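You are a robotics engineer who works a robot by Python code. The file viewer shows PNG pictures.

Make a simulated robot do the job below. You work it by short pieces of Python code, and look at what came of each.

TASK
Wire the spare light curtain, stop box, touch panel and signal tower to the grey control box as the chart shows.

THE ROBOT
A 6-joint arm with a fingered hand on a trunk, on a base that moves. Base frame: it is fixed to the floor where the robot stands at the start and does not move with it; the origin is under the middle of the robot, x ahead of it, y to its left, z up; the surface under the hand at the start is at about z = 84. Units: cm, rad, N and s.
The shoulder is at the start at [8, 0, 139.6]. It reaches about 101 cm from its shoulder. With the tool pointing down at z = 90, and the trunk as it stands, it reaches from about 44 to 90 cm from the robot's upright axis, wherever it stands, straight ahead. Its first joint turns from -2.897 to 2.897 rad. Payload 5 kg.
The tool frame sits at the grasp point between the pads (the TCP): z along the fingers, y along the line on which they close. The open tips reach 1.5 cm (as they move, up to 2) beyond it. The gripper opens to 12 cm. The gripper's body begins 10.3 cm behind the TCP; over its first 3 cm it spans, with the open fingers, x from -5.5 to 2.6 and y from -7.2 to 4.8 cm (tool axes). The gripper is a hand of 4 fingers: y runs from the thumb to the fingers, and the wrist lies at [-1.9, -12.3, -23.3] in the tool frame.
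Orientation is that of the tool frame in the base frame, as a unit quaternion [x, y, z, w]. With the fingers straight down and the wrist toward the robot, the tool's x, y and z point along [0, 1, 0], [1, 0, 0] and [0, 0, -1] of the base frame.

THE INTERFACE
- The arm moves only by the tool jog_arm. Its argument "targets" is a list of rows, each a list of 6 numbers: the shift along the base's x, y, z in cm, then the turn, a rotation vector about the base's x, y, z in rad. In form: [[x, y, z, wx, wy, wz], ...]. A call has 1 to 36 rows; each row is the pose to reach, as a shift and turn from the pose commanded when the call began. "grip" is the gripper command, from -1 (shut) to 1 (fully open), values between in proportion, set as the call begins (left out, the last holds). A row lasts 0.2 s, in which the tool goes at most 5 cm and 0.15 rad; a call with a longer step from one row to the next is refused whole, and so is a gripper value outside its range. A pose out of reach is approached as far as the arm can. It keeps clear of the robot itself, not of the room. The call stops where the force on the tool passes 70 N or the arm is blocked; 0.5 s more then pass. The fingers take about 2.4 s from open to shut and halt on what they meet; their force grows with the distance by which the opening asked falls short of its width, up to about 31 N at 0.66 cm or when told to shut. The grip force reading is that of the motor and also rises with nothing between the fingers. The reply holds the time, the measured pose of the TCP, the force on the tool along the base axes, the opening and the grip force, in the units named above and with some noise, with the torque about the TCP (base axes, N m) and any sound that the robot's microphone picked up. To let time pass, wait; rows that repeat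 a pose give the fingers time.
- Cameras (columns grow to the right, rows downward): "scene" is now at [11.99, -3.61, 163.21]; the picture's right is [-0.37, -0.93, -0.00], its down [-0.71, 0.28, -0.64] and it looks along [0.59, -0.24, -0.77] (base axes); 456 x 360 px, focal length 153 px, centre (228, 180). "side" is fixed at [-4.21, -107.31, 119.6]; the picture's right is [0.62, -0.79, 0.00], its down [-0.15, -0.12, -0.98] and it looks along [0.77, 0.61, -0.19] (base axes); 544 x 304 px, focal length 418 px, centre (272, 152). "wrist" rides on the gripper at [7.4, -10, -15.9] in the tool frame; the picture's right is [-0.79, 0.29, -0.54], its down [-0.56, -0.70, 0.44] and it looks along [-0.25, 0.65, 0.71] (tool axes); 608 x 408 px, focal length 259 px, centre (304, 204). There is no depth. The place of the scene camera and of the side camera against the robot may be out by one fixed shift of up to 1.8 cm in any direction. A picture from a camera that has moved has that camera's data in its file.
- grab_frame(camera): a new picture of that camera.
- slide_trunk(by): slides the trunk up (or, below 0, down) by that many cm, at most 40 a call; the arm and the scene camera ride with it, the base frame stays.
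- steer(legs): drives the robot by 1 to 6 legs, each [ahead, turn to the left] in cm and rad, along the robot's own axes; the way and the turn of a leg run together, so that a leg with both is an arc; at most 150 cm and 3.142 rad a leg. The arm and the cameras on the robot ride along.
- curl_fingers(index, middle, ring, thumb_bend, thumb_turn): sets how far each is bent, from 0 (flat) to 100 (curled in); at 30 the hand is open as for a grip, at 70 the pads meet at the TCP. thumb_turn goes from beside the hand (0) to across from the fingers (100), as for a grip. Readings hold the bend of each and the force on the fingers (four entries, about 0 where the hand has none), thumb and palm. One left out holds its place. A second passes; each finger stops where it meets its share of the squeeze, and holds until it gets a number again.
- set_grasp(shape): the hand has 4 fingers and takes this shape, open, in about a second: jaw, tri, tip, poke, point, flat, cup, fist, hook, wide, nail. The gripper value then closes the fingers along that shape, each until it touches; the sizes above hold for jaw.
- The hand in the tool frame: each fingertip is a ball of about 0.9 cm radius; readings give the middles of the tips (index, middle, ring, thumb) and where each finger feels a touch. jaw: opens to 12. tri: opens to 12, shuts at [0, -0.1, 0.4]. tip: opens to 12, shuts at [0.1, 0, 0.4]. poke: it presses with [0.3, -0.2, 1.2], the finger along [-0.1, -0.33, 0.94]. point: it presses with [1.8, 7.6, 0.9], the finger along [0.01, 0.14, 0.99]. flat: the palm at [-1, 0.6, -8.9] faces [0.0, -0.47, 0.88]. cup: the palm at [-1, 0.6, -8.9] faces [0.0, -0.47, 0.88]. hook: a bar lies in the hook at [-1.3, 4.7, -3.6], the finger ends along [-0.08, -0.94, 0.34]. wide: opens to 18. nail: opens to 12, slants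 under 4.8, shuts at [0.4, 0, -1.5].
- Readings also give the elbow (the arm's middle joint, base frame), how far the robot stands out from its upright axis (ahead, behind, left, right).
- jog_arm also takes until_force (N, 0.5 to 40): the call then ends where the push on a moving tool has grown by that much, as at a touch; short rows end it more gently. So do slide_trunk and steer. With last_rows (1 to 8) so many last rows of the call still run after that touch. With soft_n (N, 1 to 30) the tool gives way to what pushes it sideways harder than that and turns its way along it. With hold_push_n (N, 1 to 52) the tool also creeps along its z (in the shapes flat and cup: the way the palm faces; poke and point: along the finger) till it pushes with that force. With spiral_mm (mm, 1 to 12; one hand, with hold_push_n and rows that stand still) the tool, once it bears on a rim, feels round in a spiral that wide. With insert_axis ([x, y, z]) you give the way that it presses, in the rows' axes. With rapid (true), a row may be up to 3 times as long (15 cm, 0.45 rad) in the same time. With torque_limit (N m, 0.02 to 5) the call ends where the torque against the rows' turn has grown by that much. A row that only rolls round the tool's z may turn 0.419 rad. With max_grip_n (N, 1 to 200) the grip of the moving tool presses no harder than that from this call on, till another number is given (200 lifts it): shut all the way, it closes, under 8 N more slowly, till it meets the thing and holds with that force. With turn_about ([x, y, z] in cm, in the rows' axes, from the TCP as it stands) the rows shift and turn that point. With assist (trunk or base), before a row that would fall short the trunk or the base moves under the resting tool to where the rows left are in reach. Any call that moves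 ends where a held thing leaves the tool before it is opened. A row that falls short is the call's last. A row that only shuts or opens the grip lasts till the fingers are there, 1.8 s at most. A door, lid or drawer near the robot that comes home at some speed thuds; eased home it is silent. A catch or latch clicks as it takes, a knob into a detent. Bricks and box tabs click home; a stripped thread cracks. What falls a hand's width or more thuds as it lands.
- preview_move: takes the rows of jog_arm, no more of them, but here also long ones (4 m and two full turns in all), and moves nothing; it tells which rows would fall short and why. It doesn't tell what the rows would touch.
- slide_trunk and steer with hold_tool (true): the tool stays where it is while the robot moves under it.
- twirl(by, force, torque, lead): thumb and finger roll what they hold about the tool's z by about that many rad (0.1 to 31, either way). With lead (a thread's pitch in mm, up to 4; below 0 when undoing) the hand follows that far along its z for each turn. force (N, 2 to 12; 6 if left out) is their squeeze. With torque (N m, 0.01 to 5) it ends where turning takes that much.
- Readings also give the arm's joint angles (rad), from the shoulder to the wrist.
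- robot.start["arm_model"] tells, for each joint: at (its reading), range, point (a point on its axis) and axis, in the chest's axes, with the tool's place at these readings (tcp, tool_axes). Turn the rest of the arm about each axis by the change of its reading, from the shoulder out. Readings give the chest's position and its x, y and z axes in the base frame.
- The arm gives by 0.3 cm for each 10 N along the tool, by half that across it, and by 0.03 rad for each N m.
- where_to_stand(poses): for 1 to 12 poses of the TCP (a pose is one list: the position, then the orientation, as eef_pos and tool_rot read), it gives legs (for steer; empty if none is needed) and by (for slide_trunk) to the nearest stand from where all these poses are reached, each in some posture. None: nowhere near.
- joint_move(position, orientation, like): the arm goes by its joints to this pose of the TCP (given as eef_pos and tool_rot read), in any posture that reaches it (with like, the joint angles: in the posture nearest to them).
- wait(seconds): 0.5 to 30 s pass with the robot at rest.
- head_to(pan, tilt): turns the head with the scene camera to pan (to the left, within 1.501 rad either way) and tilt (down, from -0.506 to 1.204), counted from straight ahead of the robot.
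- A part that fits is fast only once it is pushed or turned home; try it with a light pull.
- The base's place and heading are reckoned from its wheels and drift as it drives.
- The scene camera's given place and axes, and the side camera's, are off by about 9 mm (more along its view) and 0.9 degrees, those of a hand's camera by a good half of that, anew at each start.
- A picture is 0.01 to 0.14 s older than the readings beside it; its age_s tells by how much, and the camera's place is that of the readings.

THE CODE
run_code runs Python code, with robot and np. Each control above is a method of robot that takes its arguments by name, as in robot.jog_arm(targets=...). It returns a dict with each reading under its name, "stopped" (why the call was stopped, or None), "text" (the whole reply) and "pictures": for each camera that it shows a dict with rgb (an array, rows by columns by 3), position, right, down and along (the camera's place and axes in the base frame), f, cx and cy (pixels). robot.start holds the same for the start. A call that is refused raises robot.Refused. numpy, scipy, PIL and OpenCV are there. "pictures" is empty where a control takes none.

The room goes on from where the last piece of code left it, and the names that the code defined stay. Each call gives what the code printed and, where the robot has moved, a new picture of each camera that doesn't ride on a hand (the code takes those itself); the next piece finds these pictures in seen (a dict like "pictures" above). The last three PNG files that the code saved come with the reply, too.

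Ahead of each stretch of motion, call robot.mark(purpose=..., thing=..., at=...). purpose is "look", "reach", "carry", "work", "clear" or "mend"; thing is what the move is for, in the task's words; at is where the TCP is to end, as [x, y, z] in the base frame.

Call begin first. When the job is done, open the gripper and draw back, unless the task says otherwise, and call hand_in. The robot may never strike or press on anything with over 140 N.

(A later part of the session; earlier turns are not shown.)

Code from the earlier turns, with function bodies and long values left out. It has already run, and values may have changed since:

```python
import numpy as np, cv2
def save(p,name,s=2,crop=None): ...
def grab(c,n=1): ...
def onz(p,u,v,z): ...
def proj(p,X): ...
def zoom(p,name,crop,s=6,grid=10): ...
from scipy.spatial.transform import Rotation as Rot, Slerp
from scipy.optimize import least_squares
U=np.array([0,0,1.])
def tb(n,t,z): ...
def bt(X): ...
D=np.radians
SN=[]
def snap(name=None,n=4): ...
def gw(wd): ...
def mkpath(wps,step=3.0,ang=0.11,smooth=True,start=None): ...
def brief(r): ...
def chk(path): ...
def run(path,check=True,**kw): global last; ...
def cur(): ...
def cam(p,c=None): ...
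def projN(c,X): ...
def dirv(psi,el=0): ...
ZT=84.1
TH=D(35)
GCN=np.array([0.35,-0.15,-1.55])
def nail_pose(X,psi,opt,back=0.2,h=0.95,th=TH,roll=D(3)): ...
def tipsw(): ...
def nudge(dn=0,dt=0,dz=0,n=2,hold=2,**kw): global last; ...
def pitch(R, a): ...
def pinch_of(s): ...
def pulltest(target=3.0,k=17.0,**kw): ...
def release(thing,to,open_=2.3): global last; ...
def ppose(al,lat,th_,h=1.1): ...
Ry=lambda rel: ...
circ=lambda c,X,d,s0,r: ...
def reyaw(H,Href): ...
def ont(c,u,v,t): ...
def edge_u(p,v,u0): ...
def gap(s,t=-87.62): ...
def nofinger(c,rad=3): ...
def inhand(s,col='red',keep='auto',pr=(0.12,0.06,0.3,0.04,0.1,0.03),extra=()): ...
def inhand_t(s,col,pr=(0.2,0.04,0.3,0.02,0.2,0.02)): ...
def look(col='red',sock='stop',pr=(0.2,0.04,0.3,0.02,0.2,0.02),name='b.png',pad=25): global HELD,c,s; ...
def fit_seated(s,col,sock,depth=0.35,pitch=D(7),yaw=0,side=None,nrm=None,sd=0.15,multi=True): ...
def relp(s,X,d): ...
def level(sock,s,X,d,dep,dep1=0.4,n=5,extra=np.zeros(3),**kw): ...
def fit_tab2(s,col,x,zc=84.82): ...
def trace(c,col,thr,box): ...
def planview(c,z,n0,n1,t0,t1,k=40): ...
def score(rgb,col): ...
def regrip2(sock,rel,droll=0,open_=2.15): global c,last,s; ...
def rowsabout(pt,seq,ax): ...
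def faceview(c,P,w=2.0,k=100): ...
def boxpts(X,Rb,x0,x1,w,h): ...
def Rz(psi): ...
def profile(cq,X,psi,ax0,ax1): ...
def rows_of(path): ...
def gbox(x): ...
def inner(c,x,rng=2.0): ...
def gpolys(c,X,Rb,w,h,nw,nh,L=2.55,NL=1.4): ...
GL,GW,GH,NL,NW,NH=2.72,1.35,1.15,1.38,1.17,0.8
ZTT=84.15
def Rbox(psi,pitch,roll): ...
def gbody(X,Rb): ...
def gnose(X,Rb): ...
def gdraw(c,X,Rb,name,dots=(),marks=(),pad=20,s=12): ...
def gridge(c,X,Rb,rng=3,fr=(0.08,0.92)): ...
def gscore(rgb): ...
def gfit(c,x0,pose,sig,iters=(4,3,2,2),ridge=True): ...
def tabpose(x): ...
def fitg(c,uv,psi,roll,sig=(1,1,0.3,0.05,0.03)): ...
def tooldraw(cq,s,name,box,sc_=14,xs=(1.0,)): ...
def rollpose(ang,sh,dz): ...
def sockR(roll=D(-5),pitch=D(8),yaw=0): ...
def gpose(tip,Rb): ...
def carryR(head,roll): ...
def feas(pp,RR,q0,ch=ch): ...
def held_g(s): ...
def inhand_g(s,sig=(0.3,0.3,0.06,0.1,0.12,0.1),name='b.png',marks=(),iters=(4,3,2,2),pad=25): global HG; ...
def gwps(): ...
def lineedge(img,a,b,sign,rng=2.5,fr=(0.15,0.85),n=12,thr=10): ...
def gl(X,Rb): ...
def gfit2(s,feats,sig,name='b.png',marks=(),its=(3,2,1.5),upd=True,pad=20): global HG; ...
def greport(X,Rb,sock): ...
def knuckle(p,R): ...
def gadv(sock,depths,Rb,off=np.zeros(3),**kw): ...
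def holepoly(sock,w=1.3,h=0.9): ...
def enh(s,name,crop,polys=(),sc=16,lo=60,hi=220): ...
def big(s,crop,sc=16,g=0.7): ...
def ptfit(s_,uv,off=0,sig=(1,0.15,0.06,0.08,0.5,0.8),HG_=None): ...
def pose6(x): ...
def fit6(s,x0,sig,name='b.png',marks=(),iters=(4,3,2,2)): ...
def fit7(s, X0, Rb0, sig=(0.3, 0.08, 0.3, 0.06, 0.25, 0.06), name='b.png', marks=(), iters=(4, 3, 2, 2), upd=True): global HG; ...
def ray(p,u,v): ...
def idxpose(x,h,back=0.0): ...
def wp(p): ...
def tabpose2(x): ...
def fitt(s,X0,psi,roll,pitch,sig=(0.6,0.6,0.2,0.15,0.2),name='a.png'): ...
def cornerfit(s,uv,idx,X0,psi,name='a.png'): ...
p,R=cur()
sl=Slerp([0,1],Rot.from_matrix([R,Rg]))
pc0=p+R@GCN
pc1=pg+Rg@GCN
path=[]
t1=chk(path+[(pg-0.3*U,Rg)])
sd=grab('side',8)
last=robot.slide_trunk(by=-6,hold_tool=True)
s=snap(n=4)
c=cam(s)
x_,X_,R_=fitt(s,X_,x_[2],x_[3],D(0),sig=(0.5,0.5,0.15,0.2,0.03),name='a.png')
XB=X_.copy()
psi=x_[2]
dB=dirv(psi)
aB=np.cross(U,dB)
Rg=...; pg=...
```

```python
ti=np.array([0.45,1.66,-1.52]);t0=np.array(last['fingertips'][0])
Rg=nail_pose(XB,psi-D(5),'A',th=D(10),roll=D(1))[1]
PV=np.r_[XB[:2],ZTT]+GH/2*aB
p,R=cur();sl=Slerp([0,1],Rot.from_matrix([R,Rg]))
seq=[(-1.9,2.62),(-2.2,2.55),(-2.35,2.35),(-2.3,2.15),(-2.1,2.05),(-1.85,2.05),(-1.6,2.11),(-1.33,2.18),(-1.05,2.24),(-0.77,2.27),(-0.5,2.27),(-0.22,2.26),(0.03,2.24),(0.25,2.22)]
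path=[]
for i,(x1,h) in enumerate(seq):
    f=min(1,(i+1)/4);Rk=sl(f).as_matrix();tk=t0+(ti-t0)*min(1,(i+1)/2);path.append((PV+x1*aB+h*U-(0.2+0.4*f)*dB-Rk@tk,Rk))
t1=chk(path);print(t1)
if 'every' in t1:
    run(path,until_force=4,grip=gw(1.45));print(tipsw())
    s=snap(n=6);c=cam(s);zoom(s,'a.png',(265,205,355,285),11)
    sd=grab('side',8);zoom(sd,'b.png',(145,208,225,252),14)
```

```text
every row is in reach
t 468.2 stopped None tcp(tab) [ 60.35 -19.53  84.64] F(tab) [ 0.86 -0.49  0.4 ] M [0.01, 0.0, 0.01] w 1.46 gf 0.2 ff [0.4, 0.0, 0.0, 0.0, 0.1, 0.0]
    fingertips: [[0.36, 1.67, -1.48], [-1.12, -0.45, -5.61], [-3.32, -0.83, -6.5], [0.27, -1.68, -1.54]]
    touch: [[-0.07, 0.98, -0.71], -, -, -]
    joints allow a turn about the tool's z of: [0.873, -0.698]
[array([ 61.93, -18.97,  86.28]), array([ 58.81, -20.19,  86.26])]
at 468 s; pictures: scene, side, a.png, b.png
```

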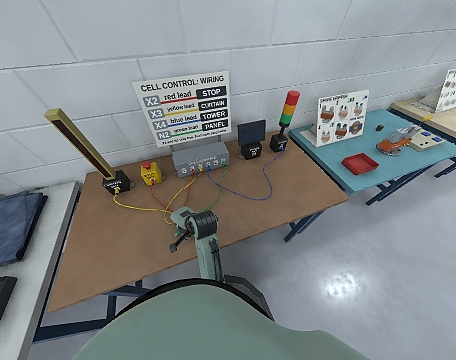

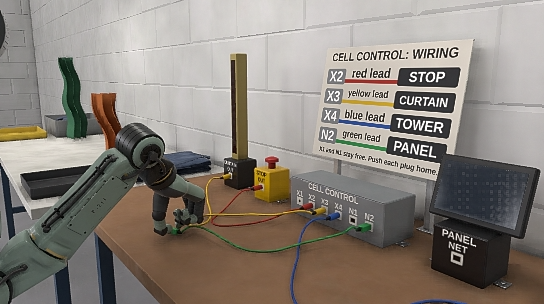

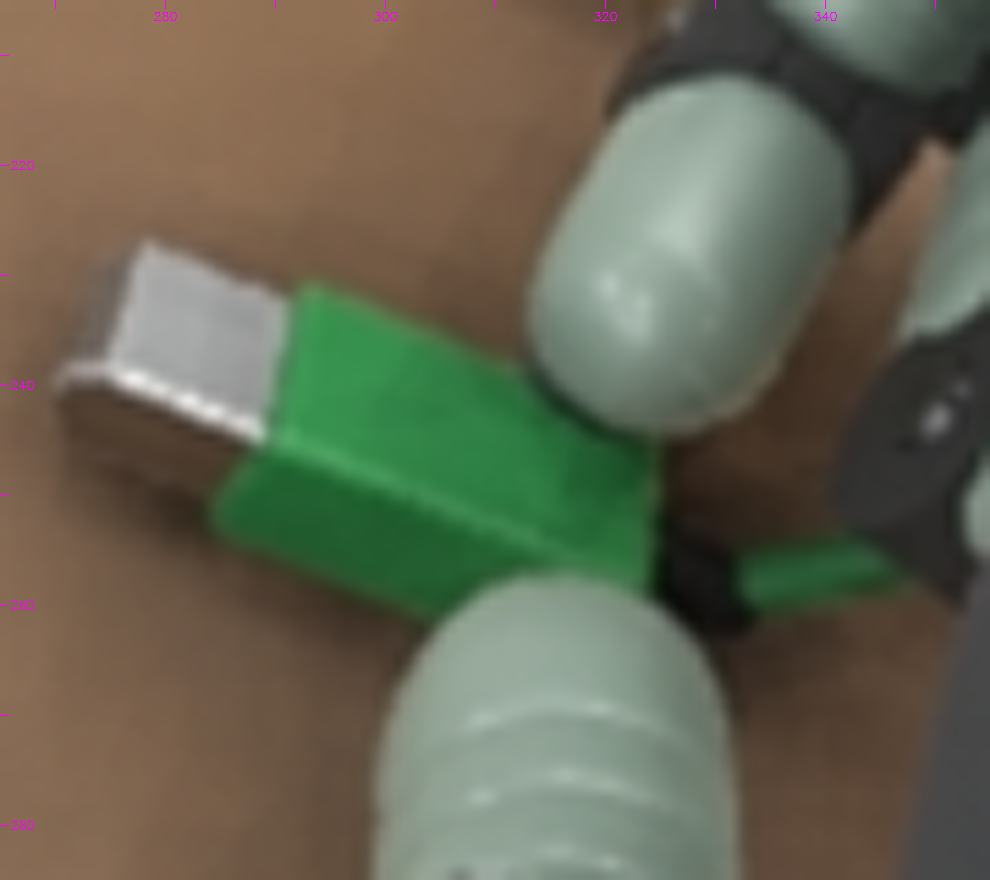

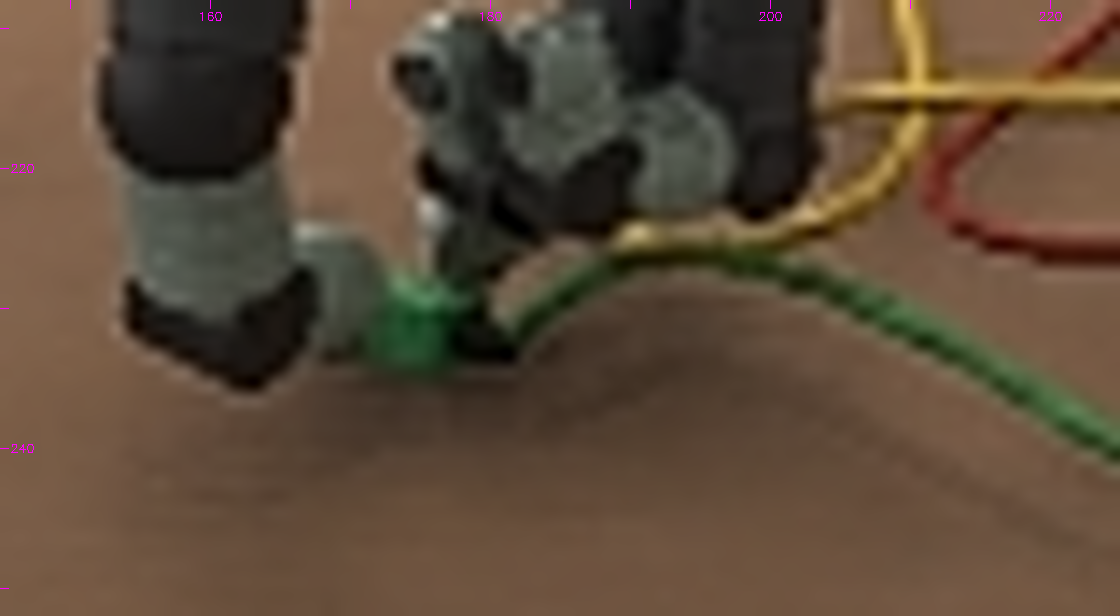

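```python
def cornerfit(s,uv,idx,X0,psi,name='a.png',sp=0.06):
    c=cam(s)
    Pm=np.array([(GL/2+NL-0.22,-NW/2+.03,NH/2),(GL/2+NL-0.22,NW/2-.03,NH/2),(GL/2,-GW/2+.04,GH/2-.02),(GL/2,GW/2-.04,GH/2-.02),(GL/2,GW/2-.02,-GH/2+.04),(-GL/2,-GW/2+.04,GH/2-.02),(-GL/2,GW/2-.04,GH/2-.02)])[idx]
    def res(x):
        X,Rb=tabpose2(x);return np.r_[(projN(c,X+Pm@Rb.T)-uv).ravel()/0.6,x[4]/sp]
    r=least_squares(res,[X0[0],X0[1],psi,D(5),0.05]);x=r.x;X,Rb=tabpose2(x)
    print(bt(X),'head %.1f roll %.1f nose-up %.1f'%(np.degrees(x[2])+15.1,*np.degrees(x[3:])),(r.fun*0.6).round(1))
    for i in (0,3): print('  tip',i,'in plug',Rb.T@(s['tcp']+s['R']@s['tips'][i]-X),'h %.2f'%((s['tcp']+s['R']@s['tips'][i])[2]-ZTT))
    gdraw(c,X,Rb,name,pad=25,s=10);return x,X,Rb
x_,X_,R_=cornerfit(s,np.array([(278.5,227),(275,238.5),(293.2,230.5),(290,244.7),(284,252.5),(325,245),(324,259)]),[0,1,2,3,4,5,6],onz(c,305,246,84.8),D(110-15.1),sp=0.3)
print('nail in plug',R_.T@(s['tcp']+s['R']@np.array(last['touch'][0])-X_))
```

```text
[ 60.63 -18.63  84.83] head 115.6 roll 5.8 nose-up 1.7 [-0.2 -0.1 -0.   0.1  0.2  0.7  0.3 -0.1  0.2 -0.3 -0.   0.1 -0.5 -0.3  0.1]
  tip 0 in plug [-0.82 -0.88  1.57] h 2.13
  tip 3 in plug [-0.58  2.45  1.21] h 2.11
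nail in plug [-1.07 -0.26  0.66]
at 468 s; pictures: a.png
```

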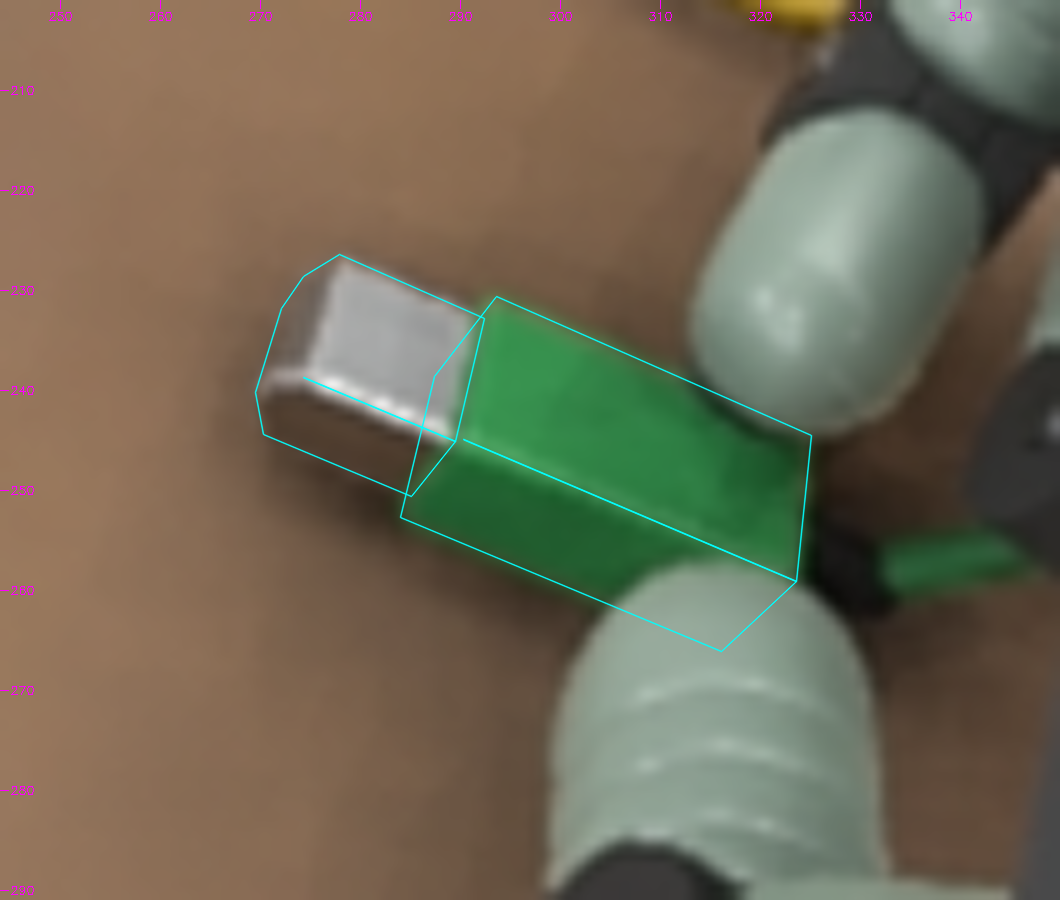

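```python
nudge(dz=0.3,n=2,hold=2);print(tipsw())
s=snap(n=6);c=cam(s);zoom(s,'a.png',(265,205,355,285),11)
```

```text
t 469.1 stopped None tcp(tab) [ 60.24 -19.58  84.82] F(tab) [ 0.23 -0.46 -0.4 ] M [0.02, -0.03, -0.01] w 1.46 gf 0.0 ff [0.0, 0.0, 0.0, 0.0, 0.0, 0.1]
    mean force: [0.12, -0.21, -0.09]
    fingertips: [[0.36, 1.67, -1.48], [-1.12, -0.45, -5.61], [-3.32, -0.83, -6.5], [0.27, -1.68, -1.54]]
    joints allow a turn about the tool's z of: [0.349, -0.698]
    meanF(tab) [ 0.17 -0.17 -0.09]
[array([ 61.92, -19.  ,  86.5 ]), array([ 58.8 , -20.23,  86.48])]
at 469 s; pictures: scene, side, a.png
```

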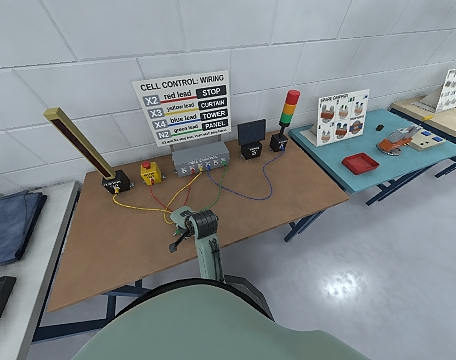

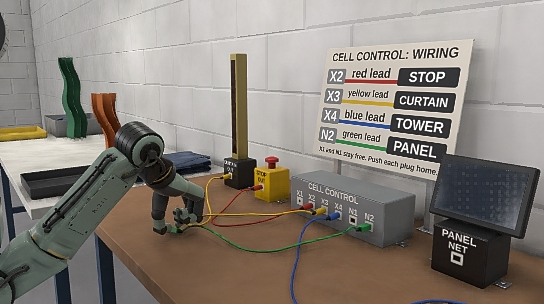

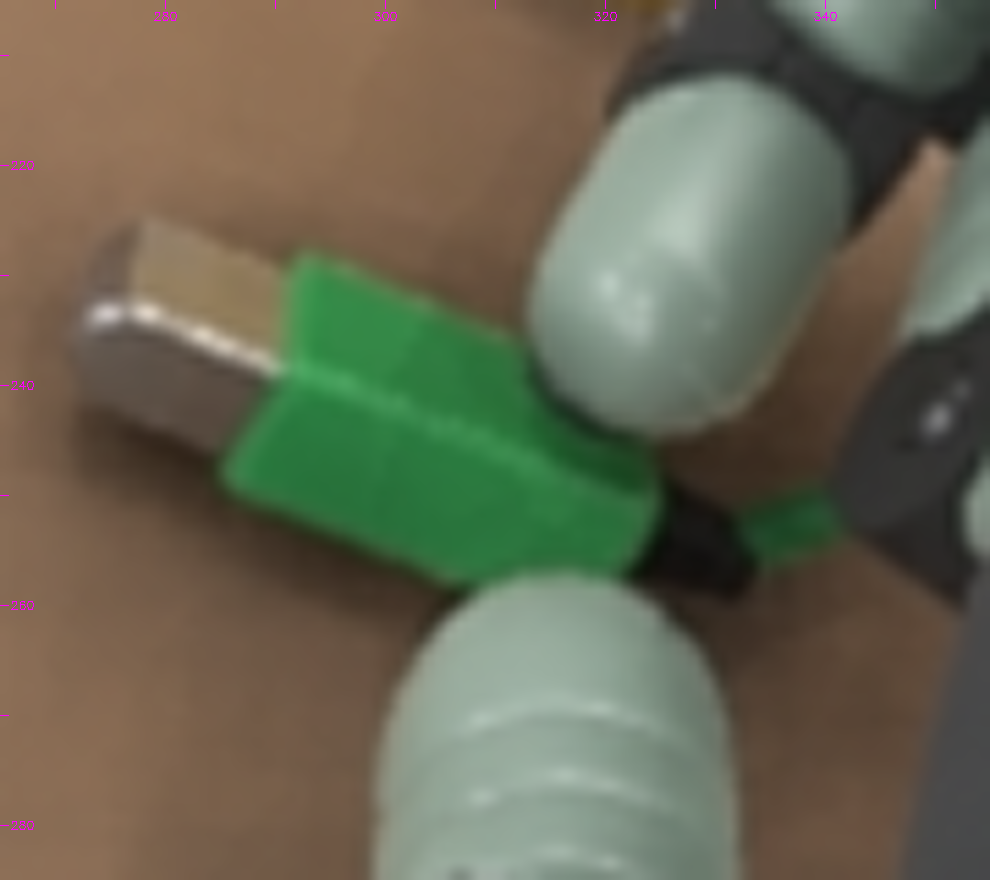

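```python
psi=D(113-15.1);dB=dirv(psi);aB=np.cross(U,dB)
p,R=cur();nl=np.array([0.36,0.98,-0.71]);pn=R@nl
seq=[(0.03,-0.2,0),(0.05,-0.27,3),(0.05,-0.23,9),(0.05,-0.17,15)]
last=robot.jog_arm(targets=[[*map(float,x1*aB+h*U),*map(float,D(r)*dB)] for x1,h,r in seq],turn_about=[float(a) for a in pn]);brief(last);print(tipsw())
s=snap(n=2);c=cam(s);zoom(s,'a.png',(265,205,355,285),9)
p,R=cur();ya=R[:,1]
last=robot.jog_arm(targets=[[*map(float,f*0.66*ya),0,0,0] for f in (0.3,0.7,0.95,1,1)],grip=gw(0.08));brief(last);print(tipsw())
s=snap(n=4);c=cam(s);zoom(s,'b.png',(265,205,355,285),9)
sd=grab('side',8);zoom(sd,'c.png',(145,208,225,252),14)
```

```text
t 470.3 stopped None tcp(tab) [ 60.13 -19.62  84.88] F(tab) [0.1  0.03 0.7 ] M [0.0, 0.0, 0.02] w 1.47 gf 0.0 ff [1.0, 0.0, 0.0, 0.0, 0.0, 0.0]
    fingertips: [[0.36, 1.67, -1.48], [-1.12, -0.45, -5.61], [-3.32, -0.83, -6.5], [0.27, -1.68, -1.54]]
    touch: [[0.3, 1.64, -0.51], -, -, -]
    out of reach, approached as far as the arm can: row 4 (row 4: joint 5 at its end (1 is at the shoulder); short by 0.2 cm and 0.087 rad)
    joints allow a turn about the tool's z of: [0.349, 0.0]
[array([ 62.02, -18.92,  86.18]), array([ 58.94, -20.12,  86.77])]
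t 472.1 stopped None tcp(tab) [ 60.81 -19.5   84.71] F(tab) [-0.06 -0.95  0.5 ] M [-0.01, 0.02, 0.04] w 0.02 gf 7.9 ff [0.1, 0.0, 0.1, 0.2, 0.0, 0.0]
    fingertips: [[0.57, 0.48, -1.46], [-1.18, -0.46, -6.18], [-3.34, -0.82, -7.09], [0.31, -0.86, -1.69]]
    joints allow a turn about the tool's z of: [0.349, -0.175]
[array([ 61.41, -18.93,  86.15]), array([ 60.29, -19.64,  86.55])]
at 472 s; pictures: scene, side, a.png, b.png, c.png
```

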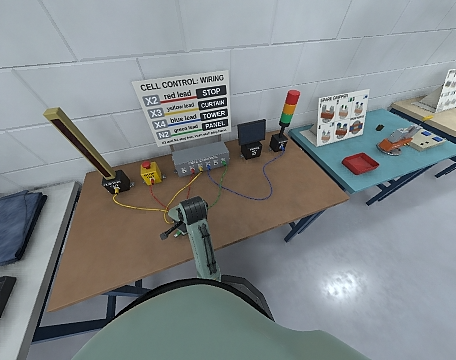

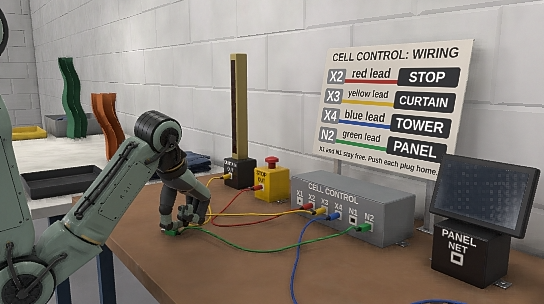

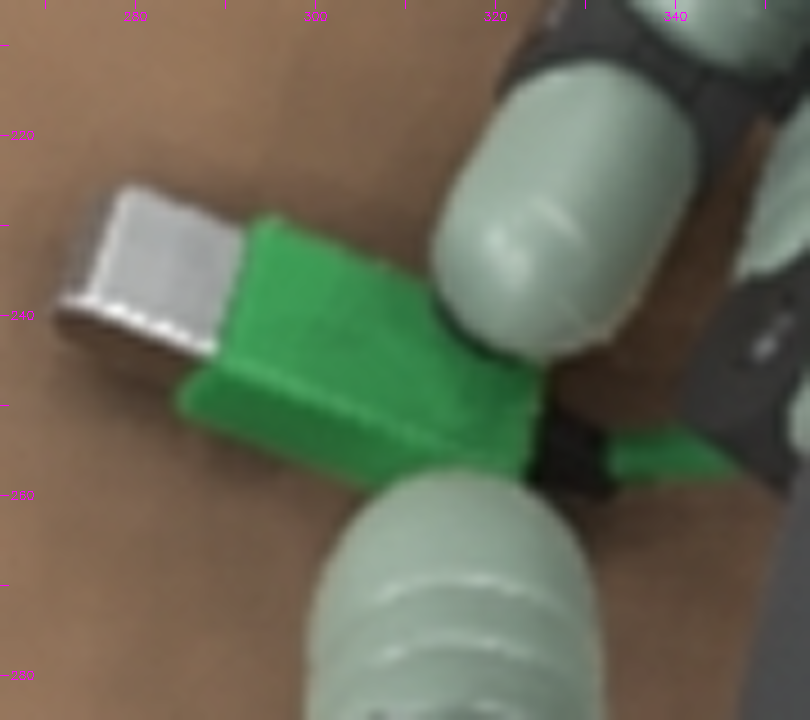

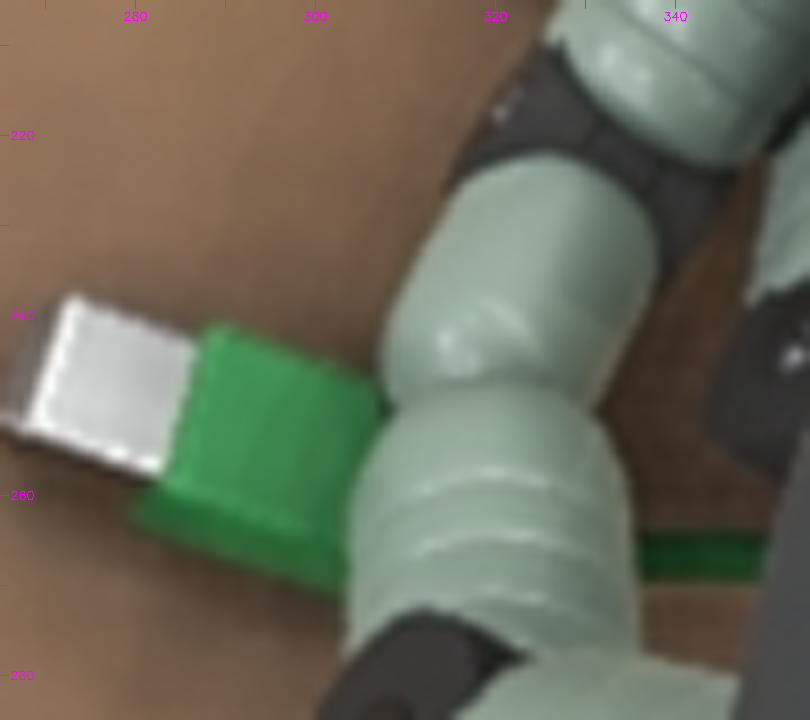

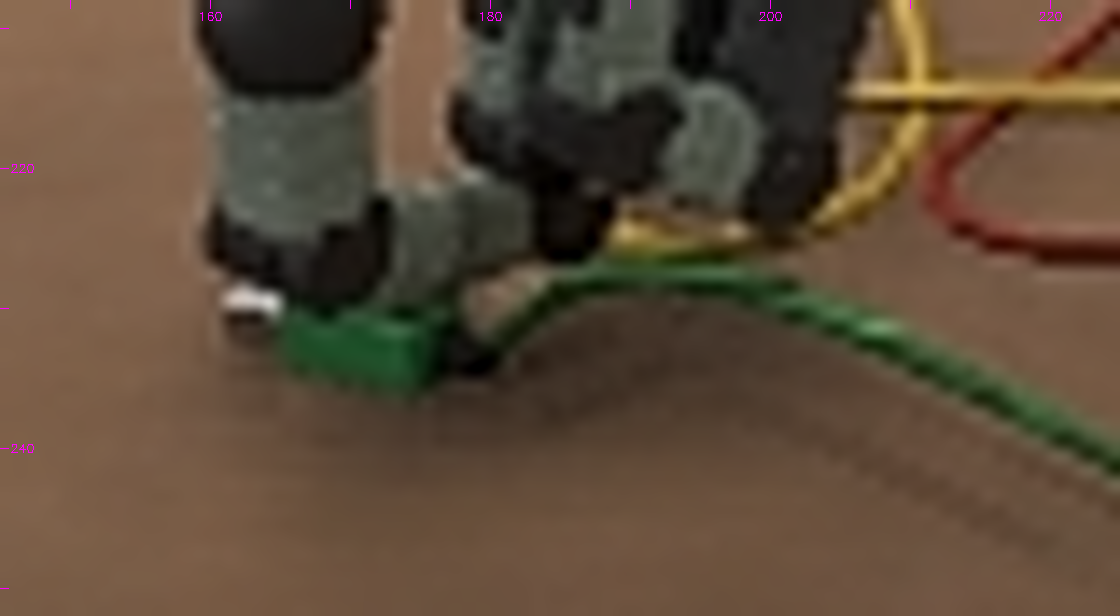

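```python
s=snap(n=8);c=cam(s)
x_,X_,R_=cornerfit(s,np.array([(273.1,237.9),(268,252.3),(289,240.6),(283.3,257.8),(279.6,262.4)]),[0,1,2,3,4],onz(c,300,256,84.8),D(115-15.1),sp=0.1)
p,R=cur();print('roll',np.degrees(np.arcsin(R[2,1])),'th',np.degrees(np.arcsin(R[2,0])),'head',np.degrees(np.arctan2(R[1,0],R[0,0]))+15.1,last['joint angles'])
print('index nail',R_.T@(p+R@(s['tips'][0]+[0,-0.68,0.75])-X_),'thumb nail',R_.T@(p+R@(s['tips'][3]+[0,0.75,0.85])-X_))
```

```text
[ 60.28 -18.77  84.79] head 116.6 roll 1.2 nose-up -2.1 [-0.4 -0.2  0.  -0.4 -0.4  0.9  0.5  0.1  0.2 -0.3 -0.2]
  tip 0 in plug [-0.7  -0.91  1.36] h 2.00
  tip 3 in plug [-0.85  0.42  1.73] h 2.40
roll -9.368220655193324 th 9.136506136499431 head 108.15104755093674 [0.091, -0.005, 0.0, 2.438, 0.335, -2.004, -0.126]
index nail [-0.46 -0.15  0.73] thumb nail [-0.75 -0.22  0.79]
at 472 s; pictures: a.png
```

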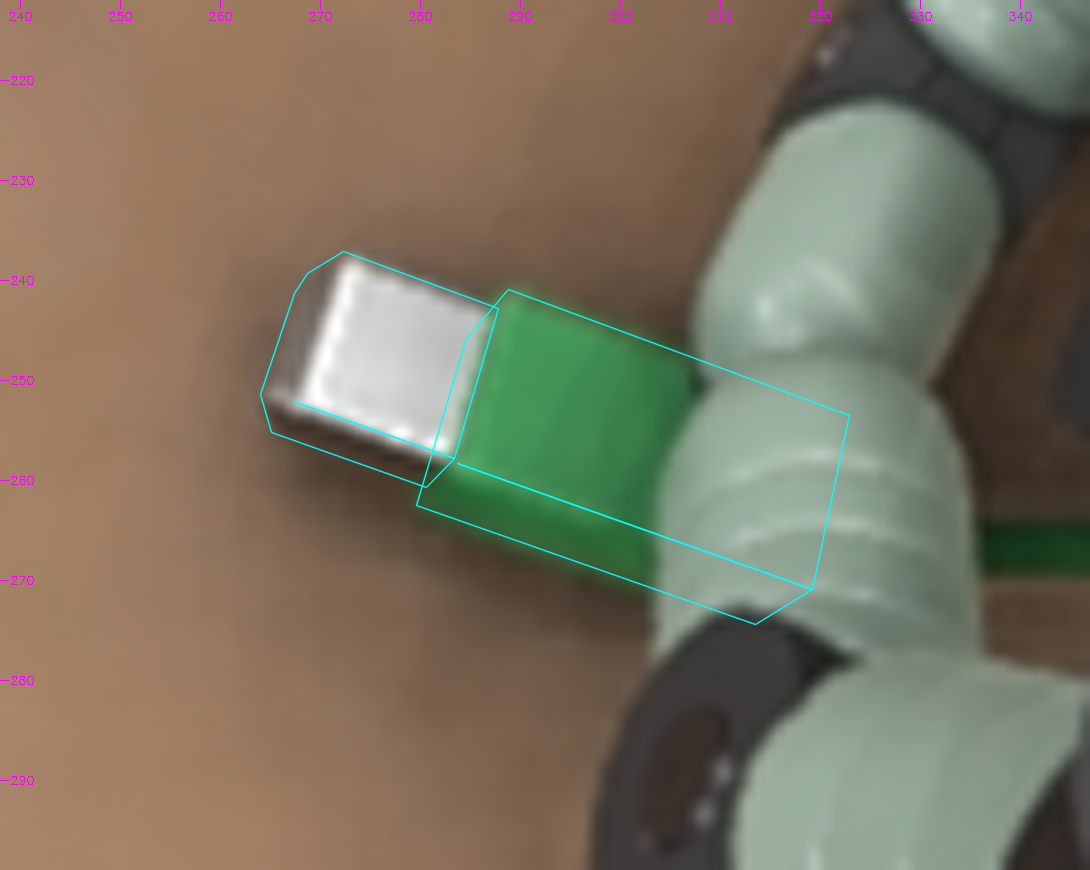

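```python
s=snap('w_now.png',6)
print(GCN, ZT, ZTT, TH)
u=proj(s,X_); print(u)
x0,y0=int(u[0]),int(u[1])
from PIL import Image
Image.fromarray(big(s,(x0-45,y0-40,x0+45,y0+40),11)).save('z_now.png')
sc=grab('scene',4); save(sc,'sc_now.png',2)
```

```text
[ 0.35 -0.15 -1.55] 84.1 84.15 0.6108652381980153
[294.85 256.22]
at 472 s; pictures: w_now.png, z_now.png, sc_now.png
```

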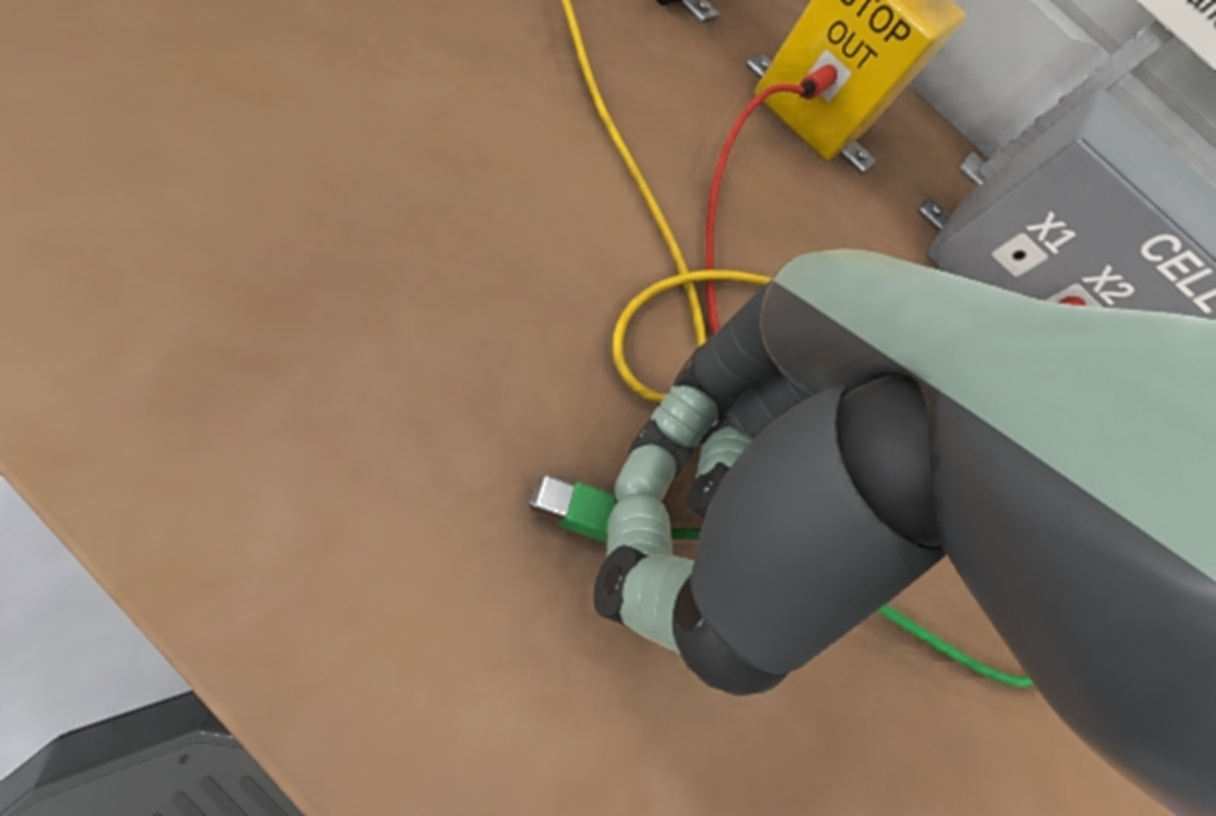

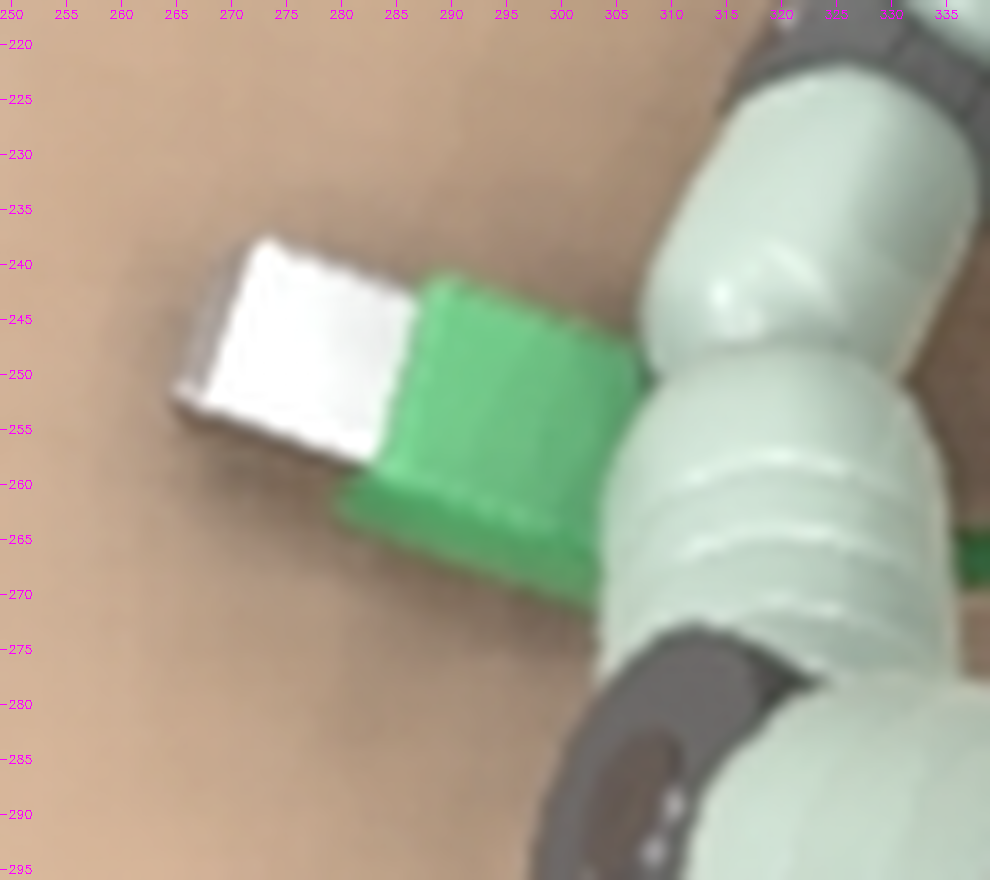

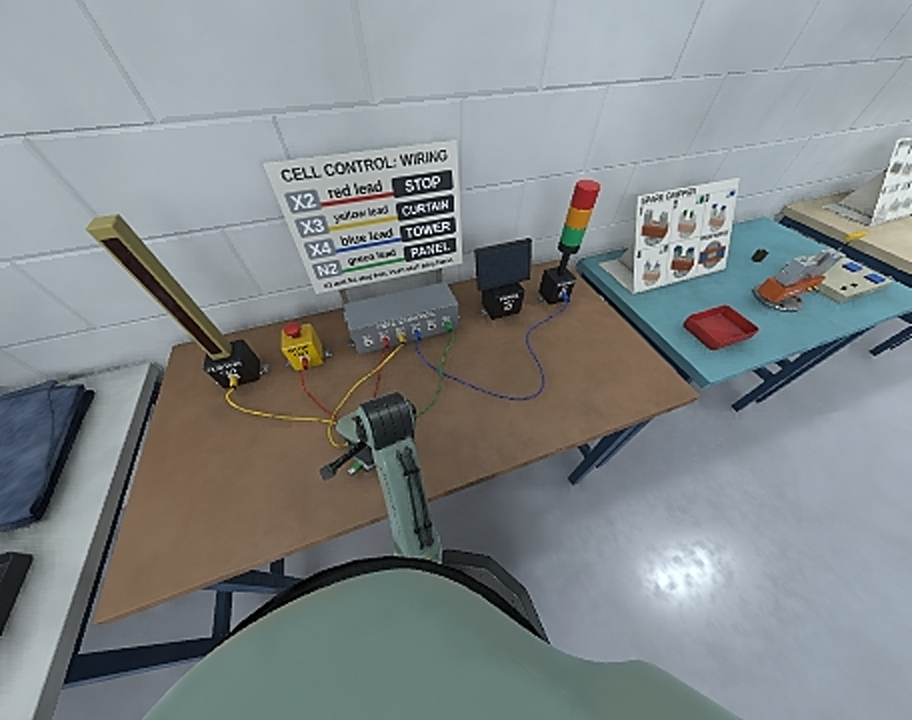

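```python
for q in SN[-40:]:
    t=q['tips'];print(q['id'],t[0],t[3],t[1], 'gap %.2f'%(t[0][1]-t[3][1]))
x_,X_,R_=fitt(s,X_,x_[2],x_[3],x_[4],sig=(0.3,0.3,0.1,0.1,0.1),name='a.png')
print(last.keys())
```

```text
153 [0.14 1.94 0.46] [ 0.   -2.08  0.27] [-1.14 -0.41 -5.46] gap 4.02
154 [0.14 1.94 0.46] [ 0.   -2.08  0.27] [-1.14 -0.41 -5.46] gap 4.02
155 [ 0.42  2.03 -1.34] [ 0.28 -2.22 -1.61] [-1.12 -0.47 -5.47] gap 4.25
156 [ 0.42  2.25 -1.46] [ 0.26 -2.27 -1.69] [-1.12 -0.47 -5.47] gap 4.52
157 [ 0.51  1.17 -1.53] [ 0.34 -1.74 -1.73] [-1.16 -0.39 -5.84] gap 2.91
158 [ 0.51  1.17 -1.53] [ 0.34 -1.74 -1.73] [-1.16 -0.39 -5.84] gap 2.91
159 [ 0.45  1.17 -1.49] [ 0.25 -1.79 -1.6 ] [-1.04 -0.29 -6.76] gap 2.96
160 [ 0.57  1.19 -1.59] [ 0.35 -1.89 -1.58] [-1.11 -0.24 -6.88] gap 3.08
161 [ 0.46  1.1  -1.43] [ 0.29 -1.74 -1.66] [-1.1  -0.29 -6.98] gap 2.84
162 [ 0.46  1.1  -1.43] [ 0.19 -1.7  -1.71] [-1.1  -0.29 -6.98] gap 2.80
163 [ 0.51  1.11 -1.5 ] [ 0.33 -1.75 -1.7 ] [-1.1  -0.29 -6.98] gap 2.86
164 [ 0.51  1.11 -1.5 ] [ 0.32 -1.68 -1.7 ] [-1.1  -0.29 -6.98] gap 2.79
165 [ 0.51  1.11 -1.5 ] [ 0.2  -1.59 -1.7 ] [-1.1  -0.29 -6.98] gap 2.70
166 [ 0.51  1.11 -1.5 ] [ 0.36 -1.71 -1.67] [-1.1  -0.29 -6.98] gap 2.82
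167 [ 0.51  1.11 -1.5 ] [ 0.36 -1.71 -1.67] [-1.1  -0.29 -6.98] gap 2.82
168 [ 0.1   3.6  -0.99] [ 0.16 -3.71 -1.18] [-1.12 -0.41 -5.6 ] gap 7.31
169 [ 0.1   3.6  -0.99] [ 0.16 -3.71 -1.18] [-1.12 -0.41 -5.6 ] gap 7.31
170 [ 0.1   3.6  -0.99] [ 0.16 -3.71 -1.18] [-1.12 -0.41 -5.6 ] gap 7.31
171 [ 0.1   3.6  -0.99] [ 0.16 -3.71 -1.18] [-1.12 -0.41 -5.6 ] gap 7.31
172 [ 0.1   3.6  -0.99] [ 0.16 -3.71 -1.18] [-1.12 -0.41 -5.6 ] gap 7.31
173 [ 0.4   2.11 -1.58] [ 0.34 -2.17 -1.57] [-1.2  -0.3  -5.62] gap 4.28
174 [ 0.4   2.11 -1.58] [ 0.34 -2.17 -1.57] [-1.2  -0.3  -5.62] gap 4.28
175 [ 0.43  1.8  -1.55] [ 0.28 -1.94 -1.56] [-1.08 -0.41 -5.59] gap 3.74
176 [ 0.43  1.8  -1.55] [ 0.28 -1.94 -1.56] [-1.08 -0.41 -5.59] gap 3.74
177 [ 0.51  1.52 -1.5 ] [ 0.38 -1.72 -1.73] [-1.24 -0.38 -5.61] gap 3.24
178 [ 0.5   1.16 -1.47] [ 0.29 -1.23 -1.59] [-1.08 -0.41 -5.61] gap 2.39
179 [ 0.62  0.62 -1.45] [ 0.26 -0.89 -1.78] [-1.1  -0.39 -6.  ] gap 1.51
180 [ 0.62  0.62 -1.45] [ 0.26 -0.89 -1.78] [-1.1  -0.39 -6.  ] gap 1.51
181 [ 0.62  0.62 -1.45] [ 0.26 -0.89 -1.78] [-1.1  -0.39 -6.  ] gap 1.51
182 [ 0.62  0.62 -1.45] [ 0.26 -0.89 -1.78] [-1.1  -0.39 -6.  ] gap 1.51
183 [ 0.62  0.62 -1.45] [ 0.26 -0.89 -1.78] [-1.1  -0.39 -6.  ] gap 1.51
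184 [ 0.44  1.9  -1.53] [ 0.2  -2.   -1.56] [-1.07 -0.47 -5.57] gap 3.90
185 [ 0.44  1.9  -1.53] [ 0.2  -2.   -1.56] [-1.07 -0.47 -5.57] gap 3.90
186 [ 0.44  1.9  -1.53] [ 0.2  -2.   -1.56] [-1.07 -0.47 -5.57] gap 3.90
187 [ 0.36  1.67 -1.48] [ 0.27 -1.68 -1.54] [-1.12 -0.45 -5.61] gap 3.35
188 [ 0.36  1.67 -1.48] [ 0.27 -1.68 -1.54] [-1.12 -0.45 -5.61] gap 3.35
189 [ 0.36  1.67 -1.48] [ 0.27 -1.68 -1.54] [-1.12 -0.45 -5.61] gap 3.35
190 [ 0.57  0.48 -1.46] [ 0.31 -0.86 -1.69] [-1.18 -0.46 -6.18] gap 1.34
191 [ 0.57  0.48 -1.46] [ 0.31 -0.86 -1.69] [-1.18 -0.46 -6.18] gap 1.34
192 [ 0.57  0.48 -1.46] [ 0.31 -0.86 -1.69] [-1.18 -0.46 -6.18] gap 1.34
[ 60.19 -18.86  84.91] head 114.0 roll 0.7 nose-up -7.6 0.36 39
  tip 0 in plug [-0.72 -1.07  1.17] h 2.00
  tip 3 in plug [-0.97  0.24  1.52] h 2.40
dict_keys(['stopped', 'text', 'time', 'eef_pos', 'tool_rot', 'force', 'moment', 'gripper_width', 'grasp_force', 'shape', 'bend', 'finger forces', 'fingertips', 'joint angles', 'elbow', "joints allow a turn about the tool's z of", 'trunk travel left (down, up)', 'robot x, y, heading', 'stands out', 'chest position', 'chest axes', 'head pan, tilt', 'pictures'])
at 472 s; pictures: a.png
```

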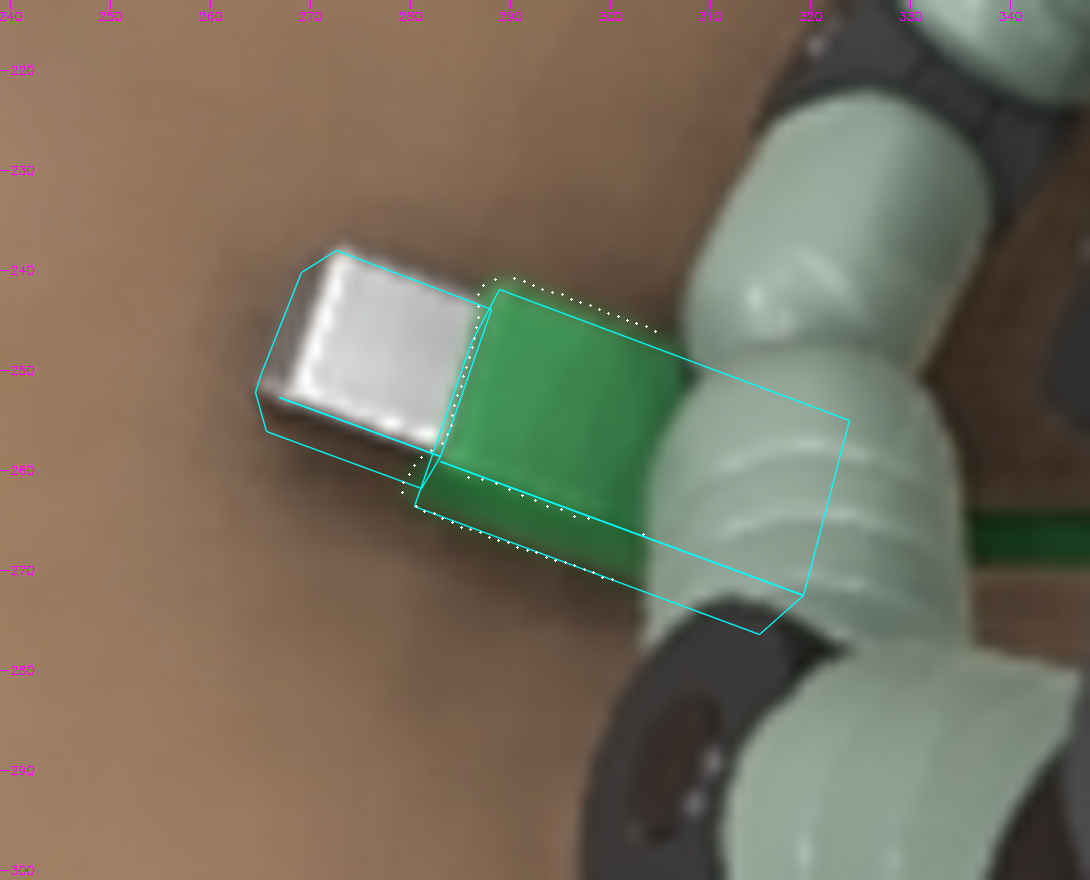

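```python
XB=tb(60.24,-18.8,0)+U*(ZTT+0.575); psiB=D(115.5-15.1)
dB=dirv(psiB); lB=np.cross(U,dB)
def pf(X): 
    e=X-XB; return np.array([e@dB,e@lB,X[2]-ZTT])
def handR(head,th,roll): return nail_pose(XB,D(head-15.1),'A',0,1,D(th),D(roll))[1]
p,R=cur()
tp=np.array(last['fingertips'])
IN=np.array([-0.5,-0.68,0.75]); TN=np.array([-0.2,0.75,1.0])
print('index c',pf(p+R@tp[0]),'nail',pf(p+R@(tp[0]+IN)));print('thumb c',pf(p+R@tp[3]),'nail',pf(p+R@(tp[3]+TN)))
print('mid',pf(p+R@tp[1]),'ring',pf(p+R@tp[2]))
print(np.degrees(Rot.from_matrix(handR(108,9,-9.4)@R.T).as_rotvec()))
ci=p+R@tp[0]
for head in (108,116):
  for th in (9,18,26):
    out=[]
    for roll in (-10,-14,-18,-24):
        Rn=handR(head,th,roll);pn=ci-Rn@tp[0]
        t=chk(mkpath([(pn,Rn)]))
        out.append('ok' if 'every row' in t else 'no')
    print(head,th,out,'mid',pf(pn+Rn@tp[1]),'ring',pf(pn+Rn@tp[2]))
print(robot.start['arm_model'])
```

```text
index c [-0.62 -1.    2.  ] nail [-0.91 -0.16  1.3 ]
thumb c [-0.78  0.32  2.4 ] nail [-0.88 -0.25  1.27]
mid [-3.07 -0.53  6.47] ring [-5.31 -0.03  7.07]
[-0.26  0.01 -1.63]
108 9 ['ok', 'no', 'no', 'no'] mid [-3.19 -1.59  6.39] ring [-5.43 -1.2   7.05]
108 18 ['ok', 'no', 'no', 'no'] mid [-3.81 -1.33  5.99] ring [-6.1  -0.78  6.32]
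108 26 ['ok', 'no', 'no', 'no'] mid [-4.3  -1.07  5.56] ring [-6.57 -0.39  5.59]
116 9 ['no', 'no', 'no', 'no'] mid [-3.08 -1.94  6.39] ring [-5.36 -1.86  7.05]
116 18 ['no', 'no', 'no', 'no'] mid [-3.74 -1.77  5.99] ring [-6.07 -1.54  6.32]
116 26 ['no', 'no', 'no', 'no'] mid [-4.26 -1.58  5.56] ring [-6.6  -1.22  5.59]
{'at': [0.78034, 0.8889, 0.0, 1.64235, 0.48258, -1.99264, -0.45763], 'range': [[-2.86234, 2.86234], [-1.15192, 2.16421], [0.0, 0.0], [0.03491, 2.56563], [-2.86234, 2.86234], [-2.00713, 2.00713], [-3.00197, 3.00197]], 'point': [[7.99, 0.02, 10.51], [7.99, 0.02, 0.01], [14.73, -6.65, -7.69], [32.19, -23.93, -22.64], [38.87, -30.55, -15.94], [48.28, -39.86, 3.0], [52.5, -39.86, -2.59]], 'axis': [[0.0001, -0.0002, -1.0], [-0.7035, -0.7107, 0.0], [0.0, 0.0, 0.0], [-0.7035, -0.7107, 0.0], [0.4072, -0.403, 0.8196], [-0.3529, -0.8971, -0.2658], [0.6019, -0.0001, -0.7986]], 'slides': [False, False, False, False, False, False, False], 'tcp': [60.58, -37.92, -20.3], 'tool_axes': [[0.0, 1.0, -0.0002], [1.0, 0.0, 0.0001], [0.0001, -0.0002, -1.0]]}
at 472 s; pictures: scene, side
```

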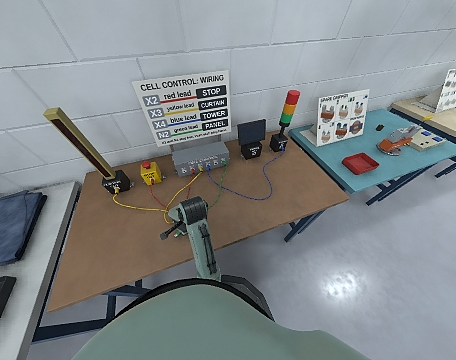

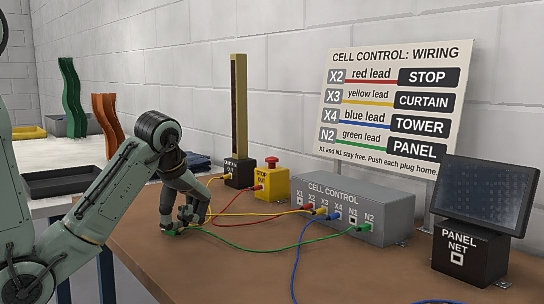

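```python
def st():
    p,R=cur();tp=np.array(last['fingertips'])
    print('index c',pf(p+R@tp[0]),'nail',pf(p+R@(tp[0]+IN)),'| thumb c',pf(p+R@tp[3]),'nail',pf(p+R@(tp[3]+TN)))
    if 'touch' in last: print('touch',[None if t is None else pf(p+R@np.array(t)) for t in last['touch']])
def pm(da=0,dl=0,dz=0,n=2,hold=1,**kw):
    global last
    v=da*dB+dl*lB+dz*U;rows=[[float(a) for a in v*(i+1)/n]+[0,0,0] for i in range(n)];rows+=[rows[-1]]*hold
    last=robot.jog_arm(targets=rows,**kw);brief(last);st()
def look(name='z_now.png',n=6,half=45):
    s=snap(None,n);u=proj(s,XB);x0,y0=int(u[0]),int(u[1])
    im=big(s,(x0-half,y0-40,x0+half+10,y0+40),11)
    # planned outline of the flat plug
    P=[XB+a*GL/2*dB+b*GW/2*lB+0.575*U for a,b in ((1,1),(1,-1),(-1,-1),(-1,1))]
    uv=np.array([(np.array(proj(s,q))-[x0-half,y0-40])*11 for q in P]).astype(np.int32)
    cv2.polylines(im,[uv],True,(0,255,255),1)
    Image.fromarray(im).save(name);return s
robot.mark(purpose="reach",thing="green lead's plug for the touch panel",at=[float(a) for a in XB])
pm(dl=-0.2,dz=-0.02,n=1,hold=2,grip=gw(0.45))
s=look()
```

```text
t 473.1 stopped None tcp(tab) [ 61.01 -19.42  84.68] F(tab) [0.36 0.2  0.8 ] M [0.01, 0.02, -0.02] w 0.55 gf 0.0 ff [0.0, 0.0, 0.0, 0.0, 0.1, 0.0]
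    mean force: [-0.24, 0.14, 0.17]
    fingertips: [[0.55, 1.13, -1.52], [-1.1, -0.55, -5.54], [-3.27, -0.77, -6.53], [0.29, -1.27, -1.79]]
    joints allow a turn about the tool's z of: [0.349, -0.175]
index c [-0.71 -1.85  1.91] nail [-1.   -1.01  1.22] | thumb c [-0.77  0.5   2.53] nail [-0.87 -0.06  1.4 ]
at 473 s; pictures: scene, side, z_now.png
```

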